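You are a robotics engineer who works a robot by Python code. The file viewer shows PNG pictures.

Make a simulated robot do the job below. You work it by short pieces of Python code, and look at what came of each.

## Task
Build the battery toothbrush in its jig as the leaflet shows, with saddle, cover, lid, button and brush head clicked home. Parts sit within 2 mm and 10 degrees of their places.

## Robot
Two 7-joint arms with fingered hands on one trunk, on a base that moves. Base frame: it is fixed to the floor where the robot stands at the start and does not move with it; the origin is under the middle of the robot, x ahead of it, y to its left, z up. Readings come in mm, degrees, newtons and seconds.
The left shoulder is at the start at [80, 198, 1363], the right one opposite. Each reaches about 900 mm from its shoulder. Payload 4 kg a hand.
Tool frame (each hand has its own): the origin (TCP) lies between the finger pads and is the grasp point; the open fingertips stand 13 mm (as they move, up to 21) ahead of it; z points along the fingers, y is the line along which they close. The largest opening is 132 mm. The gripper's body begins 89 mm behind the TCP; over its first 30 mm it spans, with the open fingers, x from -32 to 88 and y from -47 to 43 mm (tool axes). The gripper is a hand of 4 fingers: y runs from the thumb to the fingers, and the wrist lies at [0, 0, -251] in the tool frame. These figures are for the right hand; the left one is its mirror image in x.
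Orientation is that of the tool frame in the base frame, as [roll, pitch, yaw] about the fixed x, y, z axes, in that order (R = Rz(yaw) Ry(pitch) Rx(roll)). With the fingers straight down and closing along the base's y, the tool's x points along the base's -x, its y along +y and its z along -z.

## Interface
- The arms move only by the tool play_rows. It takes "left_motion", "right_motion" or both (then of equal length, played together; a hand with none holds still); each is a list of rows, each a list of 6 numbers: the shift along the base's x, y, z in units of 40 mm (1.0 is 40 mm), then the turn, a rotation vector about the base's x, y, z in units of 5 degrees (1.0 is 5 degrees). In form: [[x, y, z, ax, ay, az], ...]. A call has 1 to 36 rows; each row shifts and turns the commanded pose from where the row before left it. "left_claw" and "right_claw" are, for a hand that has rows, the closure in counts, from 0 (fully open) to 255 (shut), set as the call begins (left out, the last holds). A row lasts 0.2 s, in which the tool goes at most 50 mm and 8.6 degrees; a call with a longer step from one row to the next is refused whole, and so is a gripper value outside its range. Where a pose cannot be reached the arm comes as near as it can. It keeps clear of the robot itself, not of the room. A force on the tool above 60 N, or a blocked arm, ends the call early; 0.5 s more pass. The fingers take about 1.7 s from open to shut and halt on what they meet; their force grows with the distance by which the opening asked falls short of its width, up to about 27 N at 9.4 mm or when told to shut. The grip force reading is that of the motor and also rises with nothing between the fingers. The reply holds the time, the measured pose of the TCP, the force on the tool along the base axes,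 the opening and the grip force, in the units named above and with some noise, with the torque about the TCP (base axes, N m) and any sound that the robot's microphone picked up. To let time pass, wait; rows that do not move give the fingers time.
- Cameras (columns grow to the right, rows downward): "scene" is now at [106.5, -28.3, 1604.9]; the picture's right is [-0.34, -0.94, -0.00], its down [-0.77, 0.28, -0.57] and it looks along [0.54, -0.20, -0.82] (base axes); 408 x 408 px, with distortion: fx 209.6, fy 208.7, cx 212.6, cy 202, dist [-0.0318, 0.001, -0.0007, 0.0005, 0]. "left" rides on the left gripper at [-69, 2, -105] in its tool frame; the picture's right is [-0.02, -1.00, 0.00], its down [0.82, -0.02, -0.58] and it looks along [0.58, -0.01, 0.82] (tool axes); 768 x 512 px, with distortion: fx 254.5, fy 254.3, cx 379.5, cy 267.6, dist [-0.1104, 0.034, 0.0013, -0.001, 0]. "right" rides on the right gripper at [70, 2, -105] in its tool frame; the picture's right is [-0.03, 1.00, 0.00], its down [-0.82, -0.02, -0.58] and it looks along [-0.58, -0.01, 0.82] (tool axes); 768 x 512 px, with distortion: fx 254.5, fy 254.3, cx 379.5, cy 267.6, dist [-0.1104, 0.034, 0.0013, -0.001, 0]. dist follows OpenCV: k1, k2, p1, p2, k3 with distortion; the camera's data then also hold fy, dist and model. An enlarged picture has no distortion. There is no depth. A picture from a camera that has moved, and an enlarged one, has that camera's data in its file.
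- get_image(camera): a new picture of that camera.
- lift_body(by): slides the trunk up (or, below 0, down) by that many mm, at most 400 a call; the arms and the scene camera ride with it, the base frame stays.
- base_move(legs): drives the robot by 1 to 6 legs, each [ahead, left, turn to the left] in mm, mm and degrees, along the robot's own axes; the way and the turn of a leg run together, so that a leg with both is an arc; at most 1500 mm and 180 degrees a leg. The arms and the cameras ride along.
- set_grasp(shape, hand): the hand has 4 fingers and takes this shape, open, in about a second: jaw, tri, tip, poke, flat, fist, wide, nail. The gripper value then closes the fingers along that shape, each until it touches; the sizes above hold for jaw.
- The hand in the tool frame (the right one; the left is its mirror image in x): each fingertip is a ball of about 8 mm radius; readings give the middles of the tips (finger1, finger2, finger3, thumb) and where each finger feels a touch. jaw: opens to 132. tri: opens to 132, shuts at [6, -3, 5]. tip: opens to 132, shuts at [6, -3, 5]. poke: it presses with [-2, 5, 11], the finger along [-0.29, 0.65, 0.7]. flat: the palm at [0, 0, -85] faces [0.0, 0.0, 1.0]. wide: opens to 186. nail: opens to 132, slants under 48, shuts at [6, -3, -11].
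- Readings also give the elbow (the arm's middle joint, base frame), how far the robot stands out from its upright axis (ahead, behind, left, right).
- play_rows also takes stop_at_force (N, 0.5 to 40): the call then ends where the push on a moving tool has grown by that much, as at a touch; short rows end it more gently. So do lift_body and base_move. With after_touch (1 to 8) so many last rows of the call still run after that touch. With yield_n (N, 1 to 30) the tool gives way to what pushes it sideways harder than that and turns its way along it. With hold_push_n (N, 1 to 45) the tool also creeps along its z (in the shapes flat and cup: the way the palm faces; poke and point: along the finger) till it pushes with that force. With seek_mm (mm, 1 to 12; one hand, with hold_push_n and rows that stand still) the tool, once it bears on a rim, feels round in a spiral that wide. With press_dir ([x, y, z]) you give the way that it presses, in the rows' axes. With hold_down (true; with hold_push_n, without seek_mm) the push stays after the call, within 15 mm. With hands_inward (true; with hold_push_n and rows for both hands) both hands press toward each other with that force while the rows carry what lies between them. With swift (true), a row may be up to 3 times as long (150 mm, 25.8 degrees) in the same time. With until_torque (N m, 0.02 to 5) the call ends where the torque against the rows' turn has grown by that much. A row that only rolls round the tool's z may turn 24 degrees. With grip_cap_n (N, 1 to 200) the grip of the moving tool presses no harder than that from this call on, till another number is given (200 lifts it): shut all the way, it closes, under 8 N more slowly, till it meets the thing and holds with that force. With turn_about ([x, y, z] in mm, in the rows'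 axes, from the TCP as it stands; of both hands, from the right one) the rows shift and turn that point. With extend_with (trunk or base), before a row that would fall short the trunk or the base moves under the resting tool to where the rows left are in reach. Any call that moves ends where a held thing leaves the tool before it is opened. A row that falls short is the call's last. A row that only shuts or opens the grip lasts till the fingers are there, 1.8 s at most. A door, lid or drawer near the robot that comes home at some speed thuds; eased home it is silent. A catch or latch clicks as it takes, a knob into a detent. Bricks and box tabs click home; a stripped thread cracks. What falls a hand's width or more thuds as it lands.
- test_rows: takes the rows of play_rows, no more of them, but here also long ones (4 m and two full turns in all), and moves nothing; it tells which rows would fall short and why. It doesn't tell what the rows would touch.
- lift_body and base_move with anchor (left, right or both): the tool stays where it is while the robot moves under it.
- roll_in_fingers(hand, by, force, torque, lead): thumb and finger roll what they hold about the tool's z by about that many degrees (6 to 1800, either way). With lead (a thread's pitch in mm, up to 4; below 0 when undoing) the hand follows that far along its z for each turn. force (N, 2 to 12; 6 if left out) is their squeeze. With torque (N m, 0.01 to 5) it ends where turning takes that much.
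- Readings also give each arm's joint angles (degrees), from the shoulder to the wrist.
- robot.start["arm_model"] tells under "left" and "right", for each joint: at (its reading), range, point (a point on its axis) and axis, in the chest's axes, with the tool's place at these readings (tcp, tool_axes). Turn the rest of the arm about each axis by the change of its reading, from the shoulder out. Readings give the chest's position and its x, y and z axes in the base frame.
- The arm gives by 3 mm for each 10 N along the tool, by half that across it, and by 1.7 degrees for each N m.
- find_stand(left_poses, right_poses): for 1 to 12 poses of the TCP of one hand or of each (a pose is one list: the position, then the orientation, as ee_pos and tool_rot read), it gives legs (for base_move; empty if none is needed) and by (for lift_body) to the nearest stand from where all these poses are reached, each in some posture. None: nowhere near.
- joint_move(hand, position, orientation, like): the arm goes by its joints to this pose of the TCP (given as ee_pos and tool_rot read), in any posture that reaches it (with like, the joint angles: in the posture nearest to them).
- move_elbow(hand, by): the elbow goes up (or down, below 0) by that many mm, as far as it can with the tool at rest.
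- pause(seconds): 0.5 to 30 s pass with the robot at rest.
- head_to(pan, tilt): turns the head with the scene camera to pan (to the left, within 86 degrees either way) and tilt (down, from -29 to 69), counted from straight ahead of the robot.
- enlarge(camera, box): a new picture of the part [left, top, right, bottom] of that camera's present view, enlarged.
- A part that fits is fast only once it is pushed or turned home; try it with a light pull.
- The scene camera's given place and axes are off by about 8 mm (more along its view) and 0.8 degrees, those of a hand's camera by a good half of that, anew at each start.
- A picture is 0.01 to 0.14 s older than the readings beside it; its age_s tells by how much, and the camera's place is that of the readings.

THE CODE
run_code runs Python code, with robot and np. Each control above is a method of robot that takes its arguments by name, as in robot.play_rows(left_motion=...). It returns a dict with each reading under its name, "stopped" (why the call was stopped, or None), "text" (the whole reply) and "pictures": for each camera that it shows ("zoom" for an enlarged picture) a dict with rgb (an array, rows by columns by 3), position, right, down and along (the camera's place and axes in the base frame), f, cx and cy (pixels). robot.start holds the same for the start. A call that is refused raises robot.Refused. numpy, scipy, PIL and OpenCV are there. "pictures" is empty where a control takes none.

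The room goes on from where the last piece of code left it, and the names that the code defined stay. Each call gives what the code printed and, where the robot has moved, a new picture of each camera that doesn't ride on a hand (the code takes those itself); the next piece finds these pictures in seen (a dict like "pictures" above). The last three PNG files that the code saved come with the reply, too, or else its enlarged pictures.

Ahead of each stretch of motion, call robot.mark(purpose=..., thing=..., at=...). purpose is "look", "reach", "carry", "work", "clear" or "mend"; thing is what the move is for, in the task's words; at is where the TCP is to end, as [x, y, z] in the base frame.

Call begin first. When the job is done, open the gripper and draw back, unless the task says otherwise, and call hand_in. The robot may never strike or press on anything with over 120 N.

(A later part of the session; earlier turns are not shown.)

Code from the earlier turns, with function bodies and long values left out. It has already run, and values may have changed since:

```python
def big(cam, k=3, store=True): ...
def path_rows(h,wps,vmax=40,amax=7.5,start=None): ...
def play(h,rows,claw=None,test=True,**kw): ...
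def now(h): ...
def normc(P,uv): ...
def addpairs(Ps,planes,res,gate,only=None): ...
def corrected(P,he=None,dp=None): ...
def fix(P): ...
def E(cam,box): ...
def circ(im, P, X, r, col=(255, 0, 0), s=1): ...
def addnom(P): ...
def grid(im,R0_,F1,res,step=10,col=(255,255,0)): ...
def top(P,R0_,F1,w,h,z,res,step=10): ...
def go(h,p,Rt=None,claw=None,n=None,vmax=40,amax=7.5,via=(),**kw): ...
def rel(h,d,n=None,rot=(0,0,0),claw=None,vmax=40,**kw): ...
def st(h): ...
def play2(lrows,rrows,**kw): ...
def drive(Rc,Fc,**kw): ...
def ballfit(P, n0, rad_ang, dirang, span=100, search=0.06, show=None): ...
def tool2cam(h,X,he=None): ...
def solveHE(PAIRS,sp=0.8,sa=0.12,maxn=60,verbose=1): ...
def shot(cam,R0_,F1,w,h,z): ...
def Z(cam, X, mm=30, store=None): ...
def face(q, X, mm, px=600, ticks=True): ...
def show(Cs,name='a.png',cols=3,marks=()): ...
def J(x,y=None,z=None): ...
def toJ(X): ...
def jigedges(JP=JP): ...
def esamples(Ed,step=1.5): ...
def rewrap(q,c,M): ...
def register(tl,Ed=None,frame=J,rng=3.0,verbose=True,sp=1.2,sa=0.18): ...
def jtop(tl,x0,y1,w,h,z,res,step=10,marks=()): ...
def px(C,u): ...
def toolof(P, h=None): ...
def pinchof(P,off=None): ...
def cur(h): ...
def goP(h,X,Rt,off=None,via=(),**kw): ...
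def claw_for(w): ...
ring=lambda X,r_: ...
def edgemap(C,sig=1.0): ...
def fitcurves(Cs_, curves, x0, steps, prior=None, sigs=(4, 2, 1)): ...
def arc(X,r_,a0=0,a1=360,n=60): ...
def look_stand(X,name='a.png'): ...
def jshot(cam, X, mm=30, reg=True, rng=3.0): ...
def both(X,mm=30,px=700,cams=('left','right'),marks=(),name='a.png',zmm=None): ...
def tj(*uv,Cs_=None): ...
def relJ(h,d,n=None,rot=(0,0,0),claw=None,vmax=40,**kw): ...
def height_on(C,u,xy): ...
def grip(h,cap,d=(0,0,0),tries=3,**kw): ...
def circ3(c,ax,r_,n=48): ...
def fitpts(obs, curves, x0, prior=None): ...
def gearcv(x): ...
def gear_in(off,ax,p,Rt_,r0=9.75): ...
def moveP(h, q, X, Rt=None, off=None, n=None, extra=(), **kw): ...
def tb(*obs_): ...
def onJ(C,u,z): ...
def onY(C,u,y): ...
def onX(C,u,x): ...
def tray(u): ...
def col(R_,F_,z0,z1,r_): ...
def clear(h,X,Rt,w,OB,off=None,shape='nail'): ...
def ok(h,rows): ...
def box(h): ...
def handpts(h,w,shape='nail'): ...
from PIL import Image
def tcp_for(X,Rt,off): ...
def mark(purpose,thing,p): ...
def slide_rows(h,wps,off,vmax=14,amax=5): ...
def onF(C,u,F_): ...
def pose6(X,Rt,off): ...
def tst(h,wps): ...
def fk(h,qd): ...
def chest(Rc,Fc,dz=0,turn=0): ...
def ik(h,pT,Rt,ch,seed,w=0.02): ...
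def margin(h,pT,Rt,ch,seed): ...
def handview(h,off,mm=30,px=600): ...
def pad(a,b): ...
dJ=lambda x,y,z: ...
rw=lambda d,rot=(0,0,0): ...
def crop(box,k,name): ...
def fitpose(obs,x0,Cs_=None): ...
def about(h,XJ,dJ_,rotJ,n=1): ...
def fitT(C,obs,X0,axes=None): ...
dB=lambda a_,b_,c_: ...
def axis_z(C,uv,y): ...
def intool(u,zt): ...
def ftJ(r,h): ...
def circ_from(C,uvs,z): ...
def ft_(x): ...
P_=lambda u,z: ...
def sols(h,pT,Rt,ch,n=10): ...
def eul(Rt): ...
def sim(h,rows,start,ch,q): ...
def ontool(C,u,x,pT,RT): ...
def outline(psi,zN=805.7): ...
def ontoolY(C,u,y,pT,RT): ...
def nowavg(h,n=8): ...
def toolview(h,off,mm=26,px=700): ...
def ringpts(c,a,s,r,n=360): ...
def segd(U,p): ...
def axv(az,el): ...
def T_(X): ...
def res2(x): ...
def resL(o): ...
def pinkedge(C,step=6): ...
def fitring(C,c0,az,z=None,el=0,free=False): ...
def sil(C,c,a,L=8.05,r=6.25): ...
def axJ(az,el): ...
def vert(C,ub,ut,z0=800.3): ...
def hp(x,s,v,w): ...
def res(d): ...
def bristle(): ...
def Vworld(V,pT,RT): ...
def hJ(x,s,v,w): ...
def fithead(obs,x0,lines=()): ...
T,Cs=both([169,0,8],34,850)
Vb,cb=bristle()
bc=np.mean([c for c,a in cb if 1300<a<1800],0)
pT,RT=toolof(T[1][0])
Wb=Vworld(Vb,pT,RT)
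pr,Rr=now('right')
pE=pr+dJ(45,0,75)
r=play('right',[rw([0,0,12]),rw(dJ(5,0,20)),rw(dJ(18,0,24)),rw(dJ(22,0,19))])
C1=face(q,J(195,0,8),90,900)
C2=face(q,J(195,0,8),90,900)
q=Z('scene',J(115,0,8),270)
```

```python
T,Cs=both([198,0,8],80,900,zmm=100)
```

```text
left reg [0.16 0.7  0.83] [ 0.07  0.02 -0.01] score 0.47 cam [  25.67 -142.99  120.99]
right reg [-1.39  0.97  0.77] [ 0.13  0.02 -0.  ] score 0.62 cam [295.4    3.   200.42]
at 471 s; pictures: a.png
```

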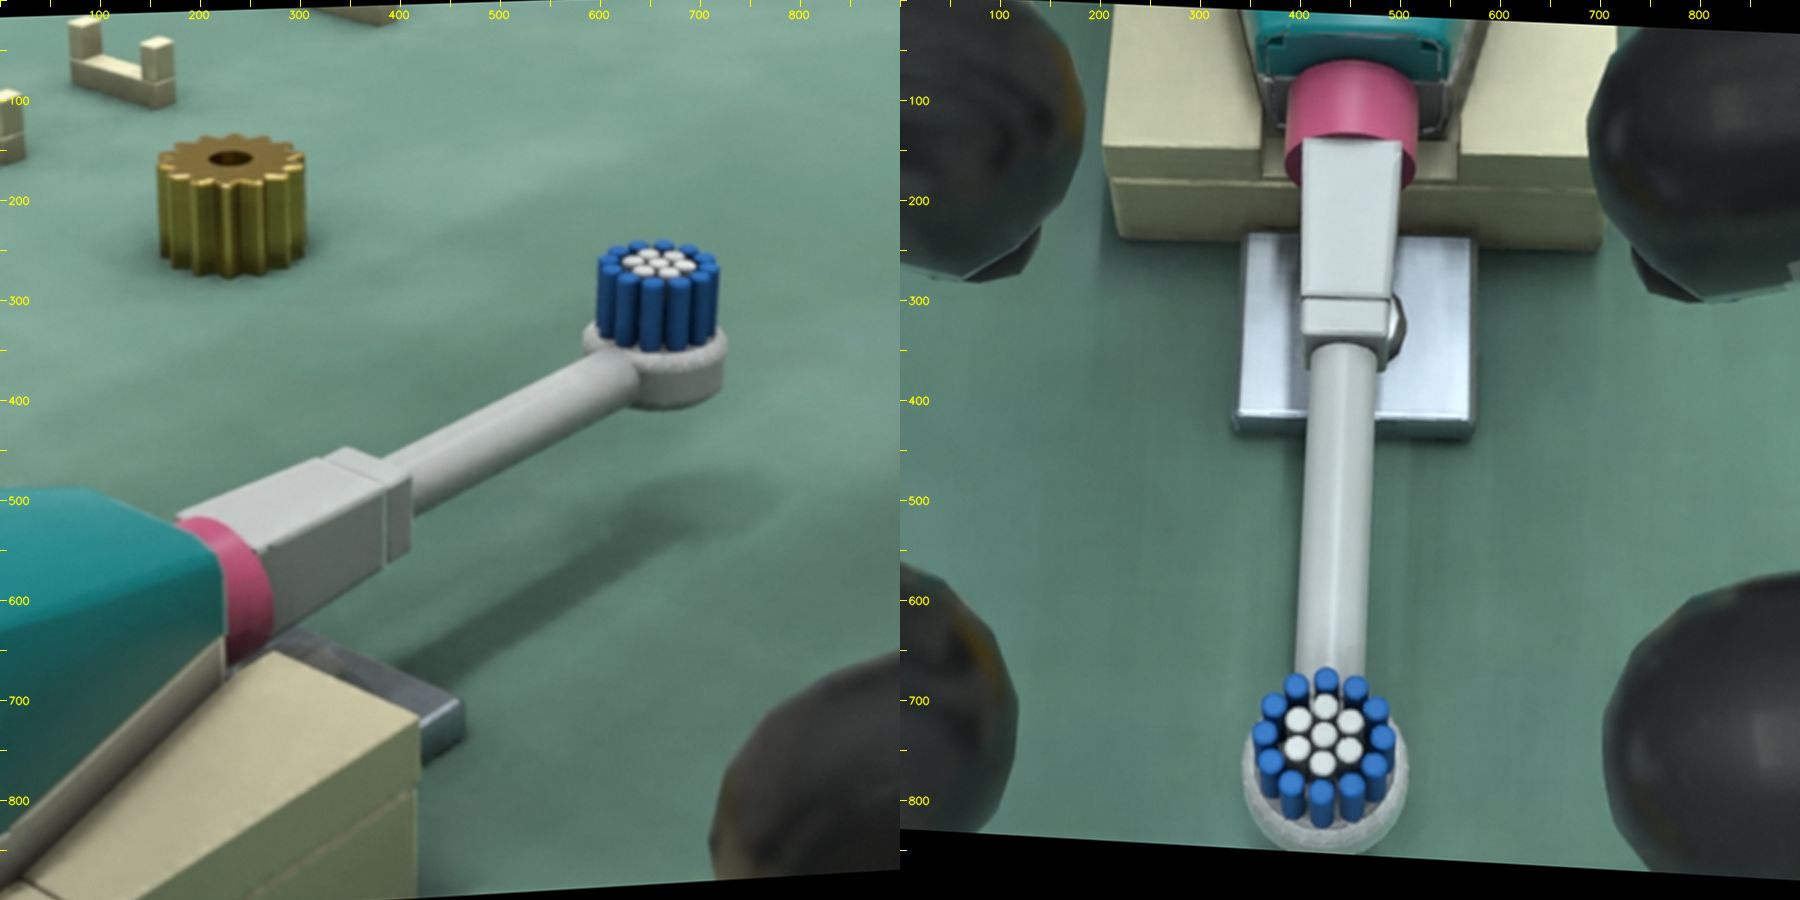

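```python
print('bristle top',tj((658,263),(424,734)))
print('mouth top +y',tj((176,515),(501,142)),'socket rear top -y',tj((386,488),(402,296)),'+y',tj((320,458),(492,299)))
for u in((440,478),(600,385)):print('neck axis',onY(Cs[0],u,-0.6))
pl,Rl=now('left');pE=pl+dB(-150,20,70)
mark('clear','toothbrush',pE)
r=play('left',path_rows('left',[(pl+dB(-15,-5,25),Rl,1),(pE,Rl,4)],start=(pl,Rl)))
q=Z('scene',J(115,0,8),290);show([face(q,J(115,0,8),280,1100)],'a.png')
P=big('scene',3,store=False);Image.fromarray(P['rgb']).save('b.png')
q=Z('left',J(90,0,12),260);show([face(q,J(90,0,12),230,1100)],'c.png')
```

```text
bristle top (array([227.85,  -1.02,  16.47]), [0.12, 0.12])
mouth top +y (array([167.97,   3.96,  12.34]), [0.13, 0.13]) socket rear top -y (array([184.17,  -4.65,  11.21]), [0.09, 0.09]) +y (array([184.47,   3.33,  11.4 ]), [0.1, 0.1])
neck axis [195.96  -0.6    6.16]
neck axis [219.48  -0.6    6.66]
t=472.4 left B=[1093.72  335.31  919.2 ] rot=[180.  -10.1 -21. ] F=[ 0.18 -0.08 -0.1 ] w=37.3 g=0.2 stop=None left joints allow a turn about the tool's z of: [190.0, -170.0]
at 472 s; pictures: scene, a.png, b.png, c.png
```

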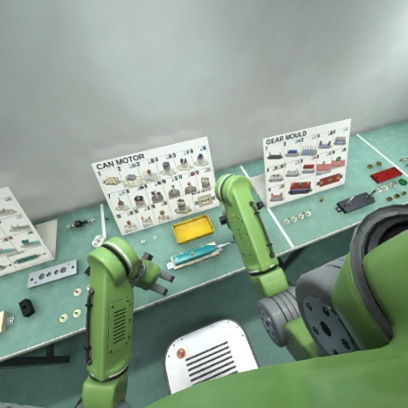

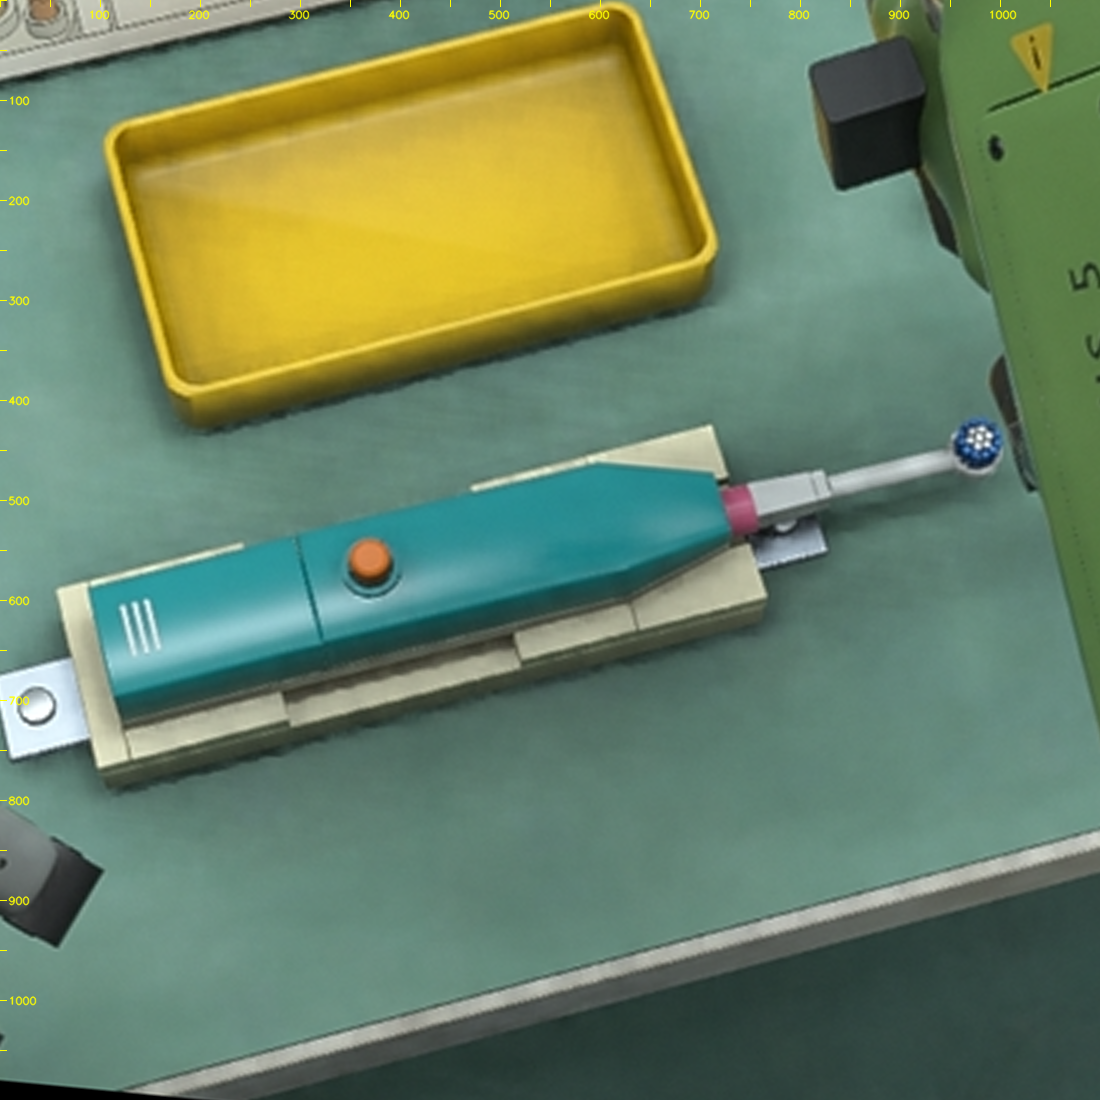

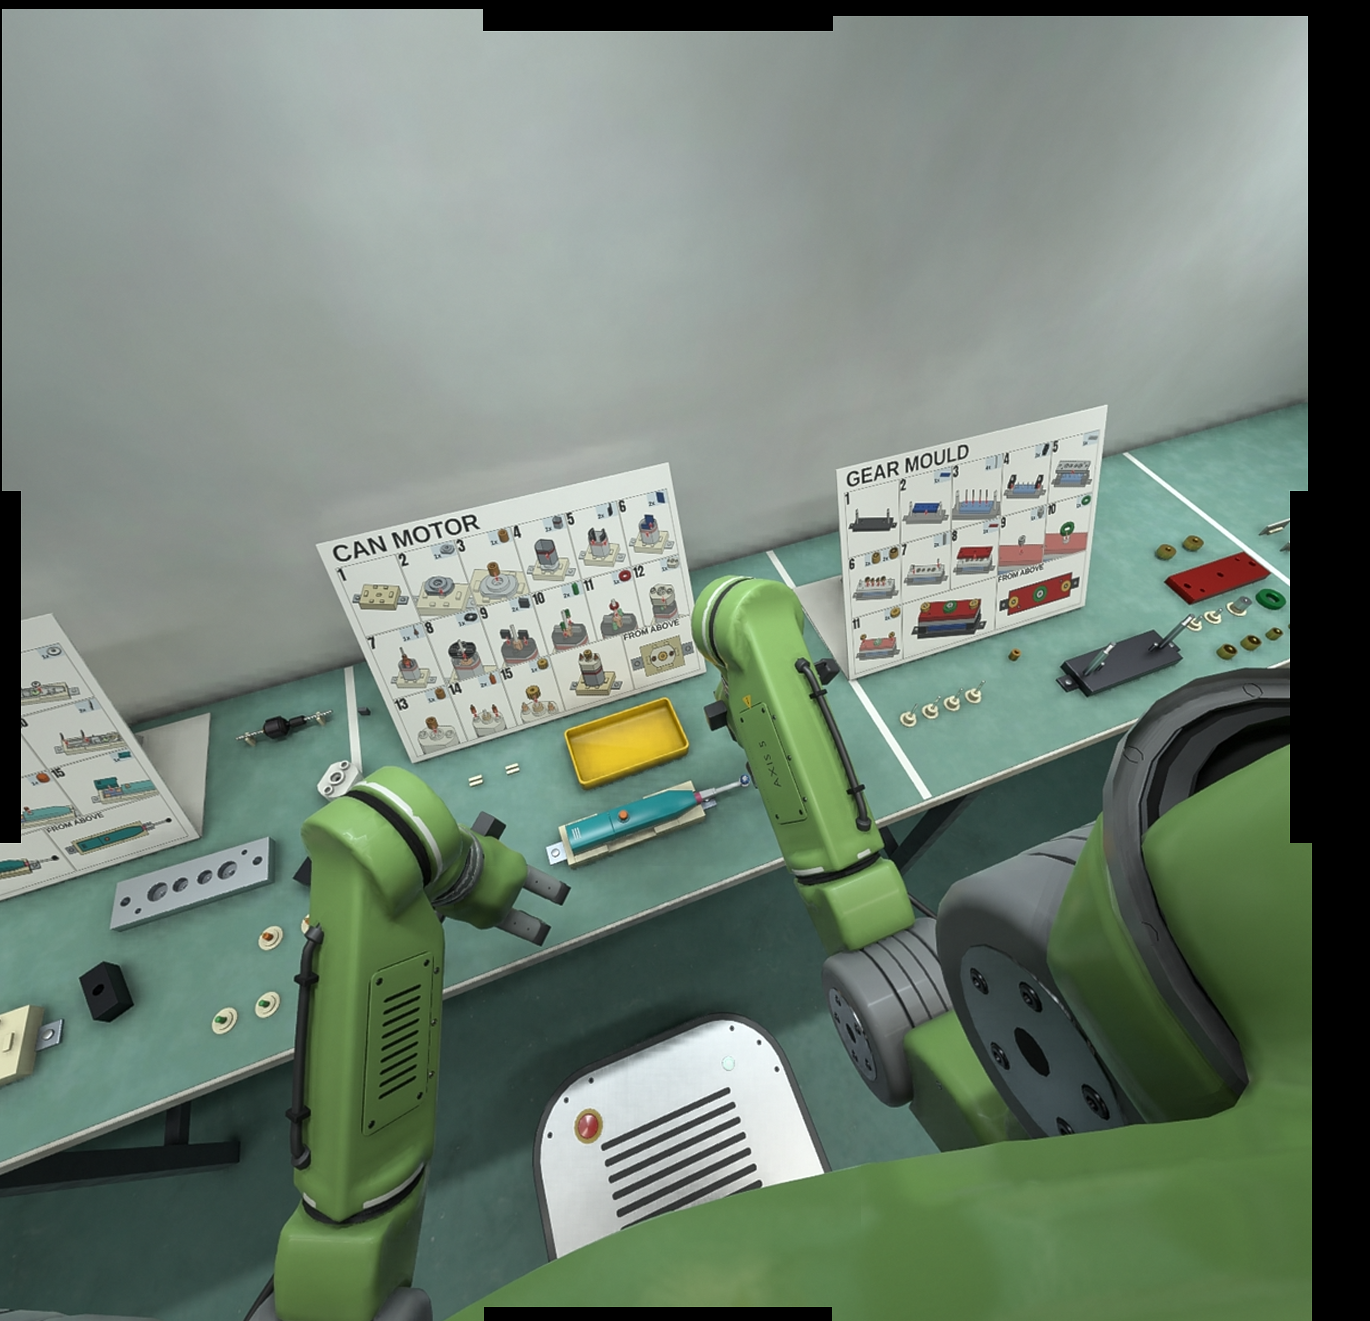

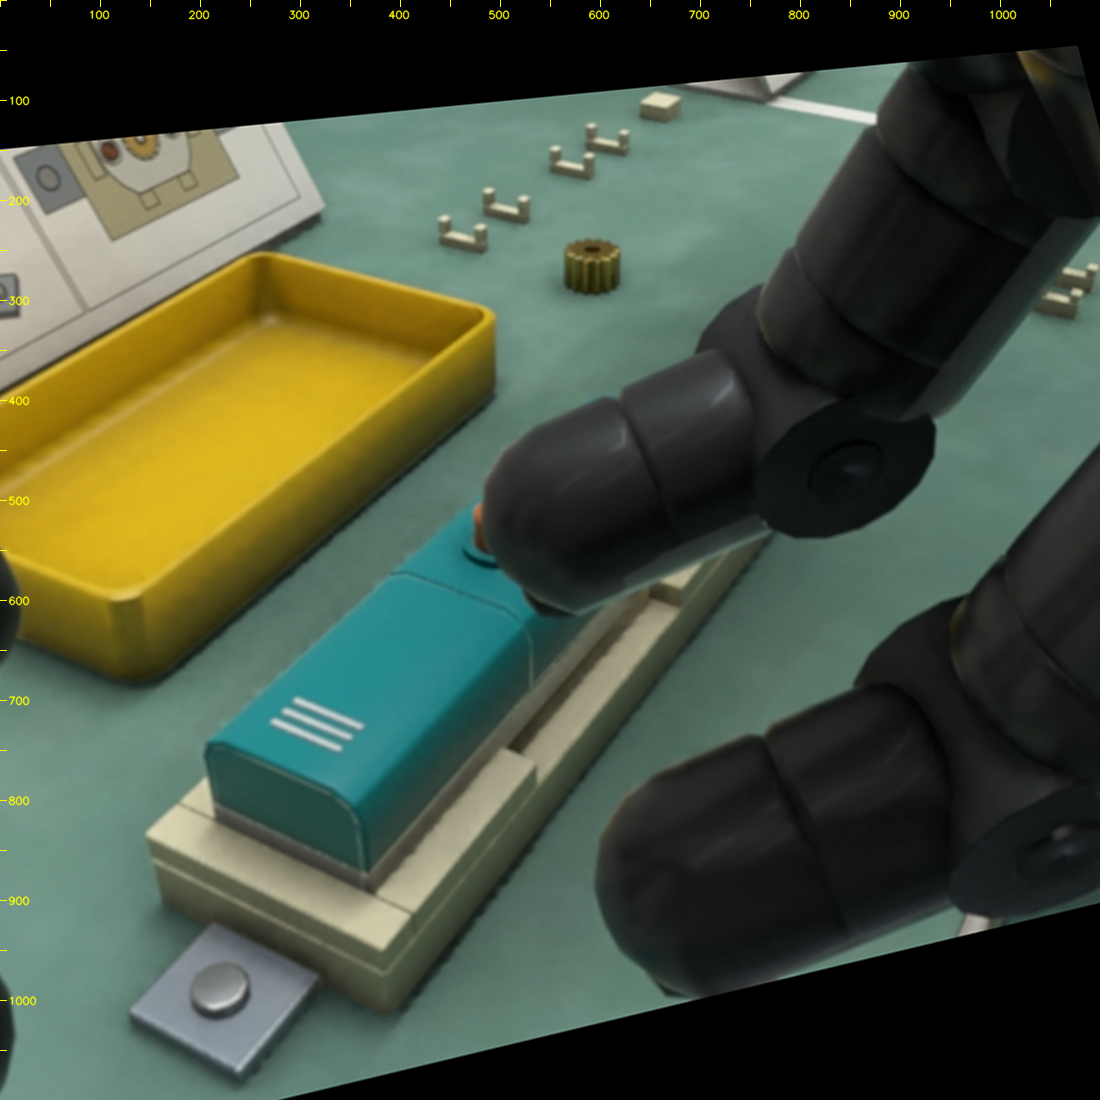

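Request:
hand_in()

```text
Handed in.
```

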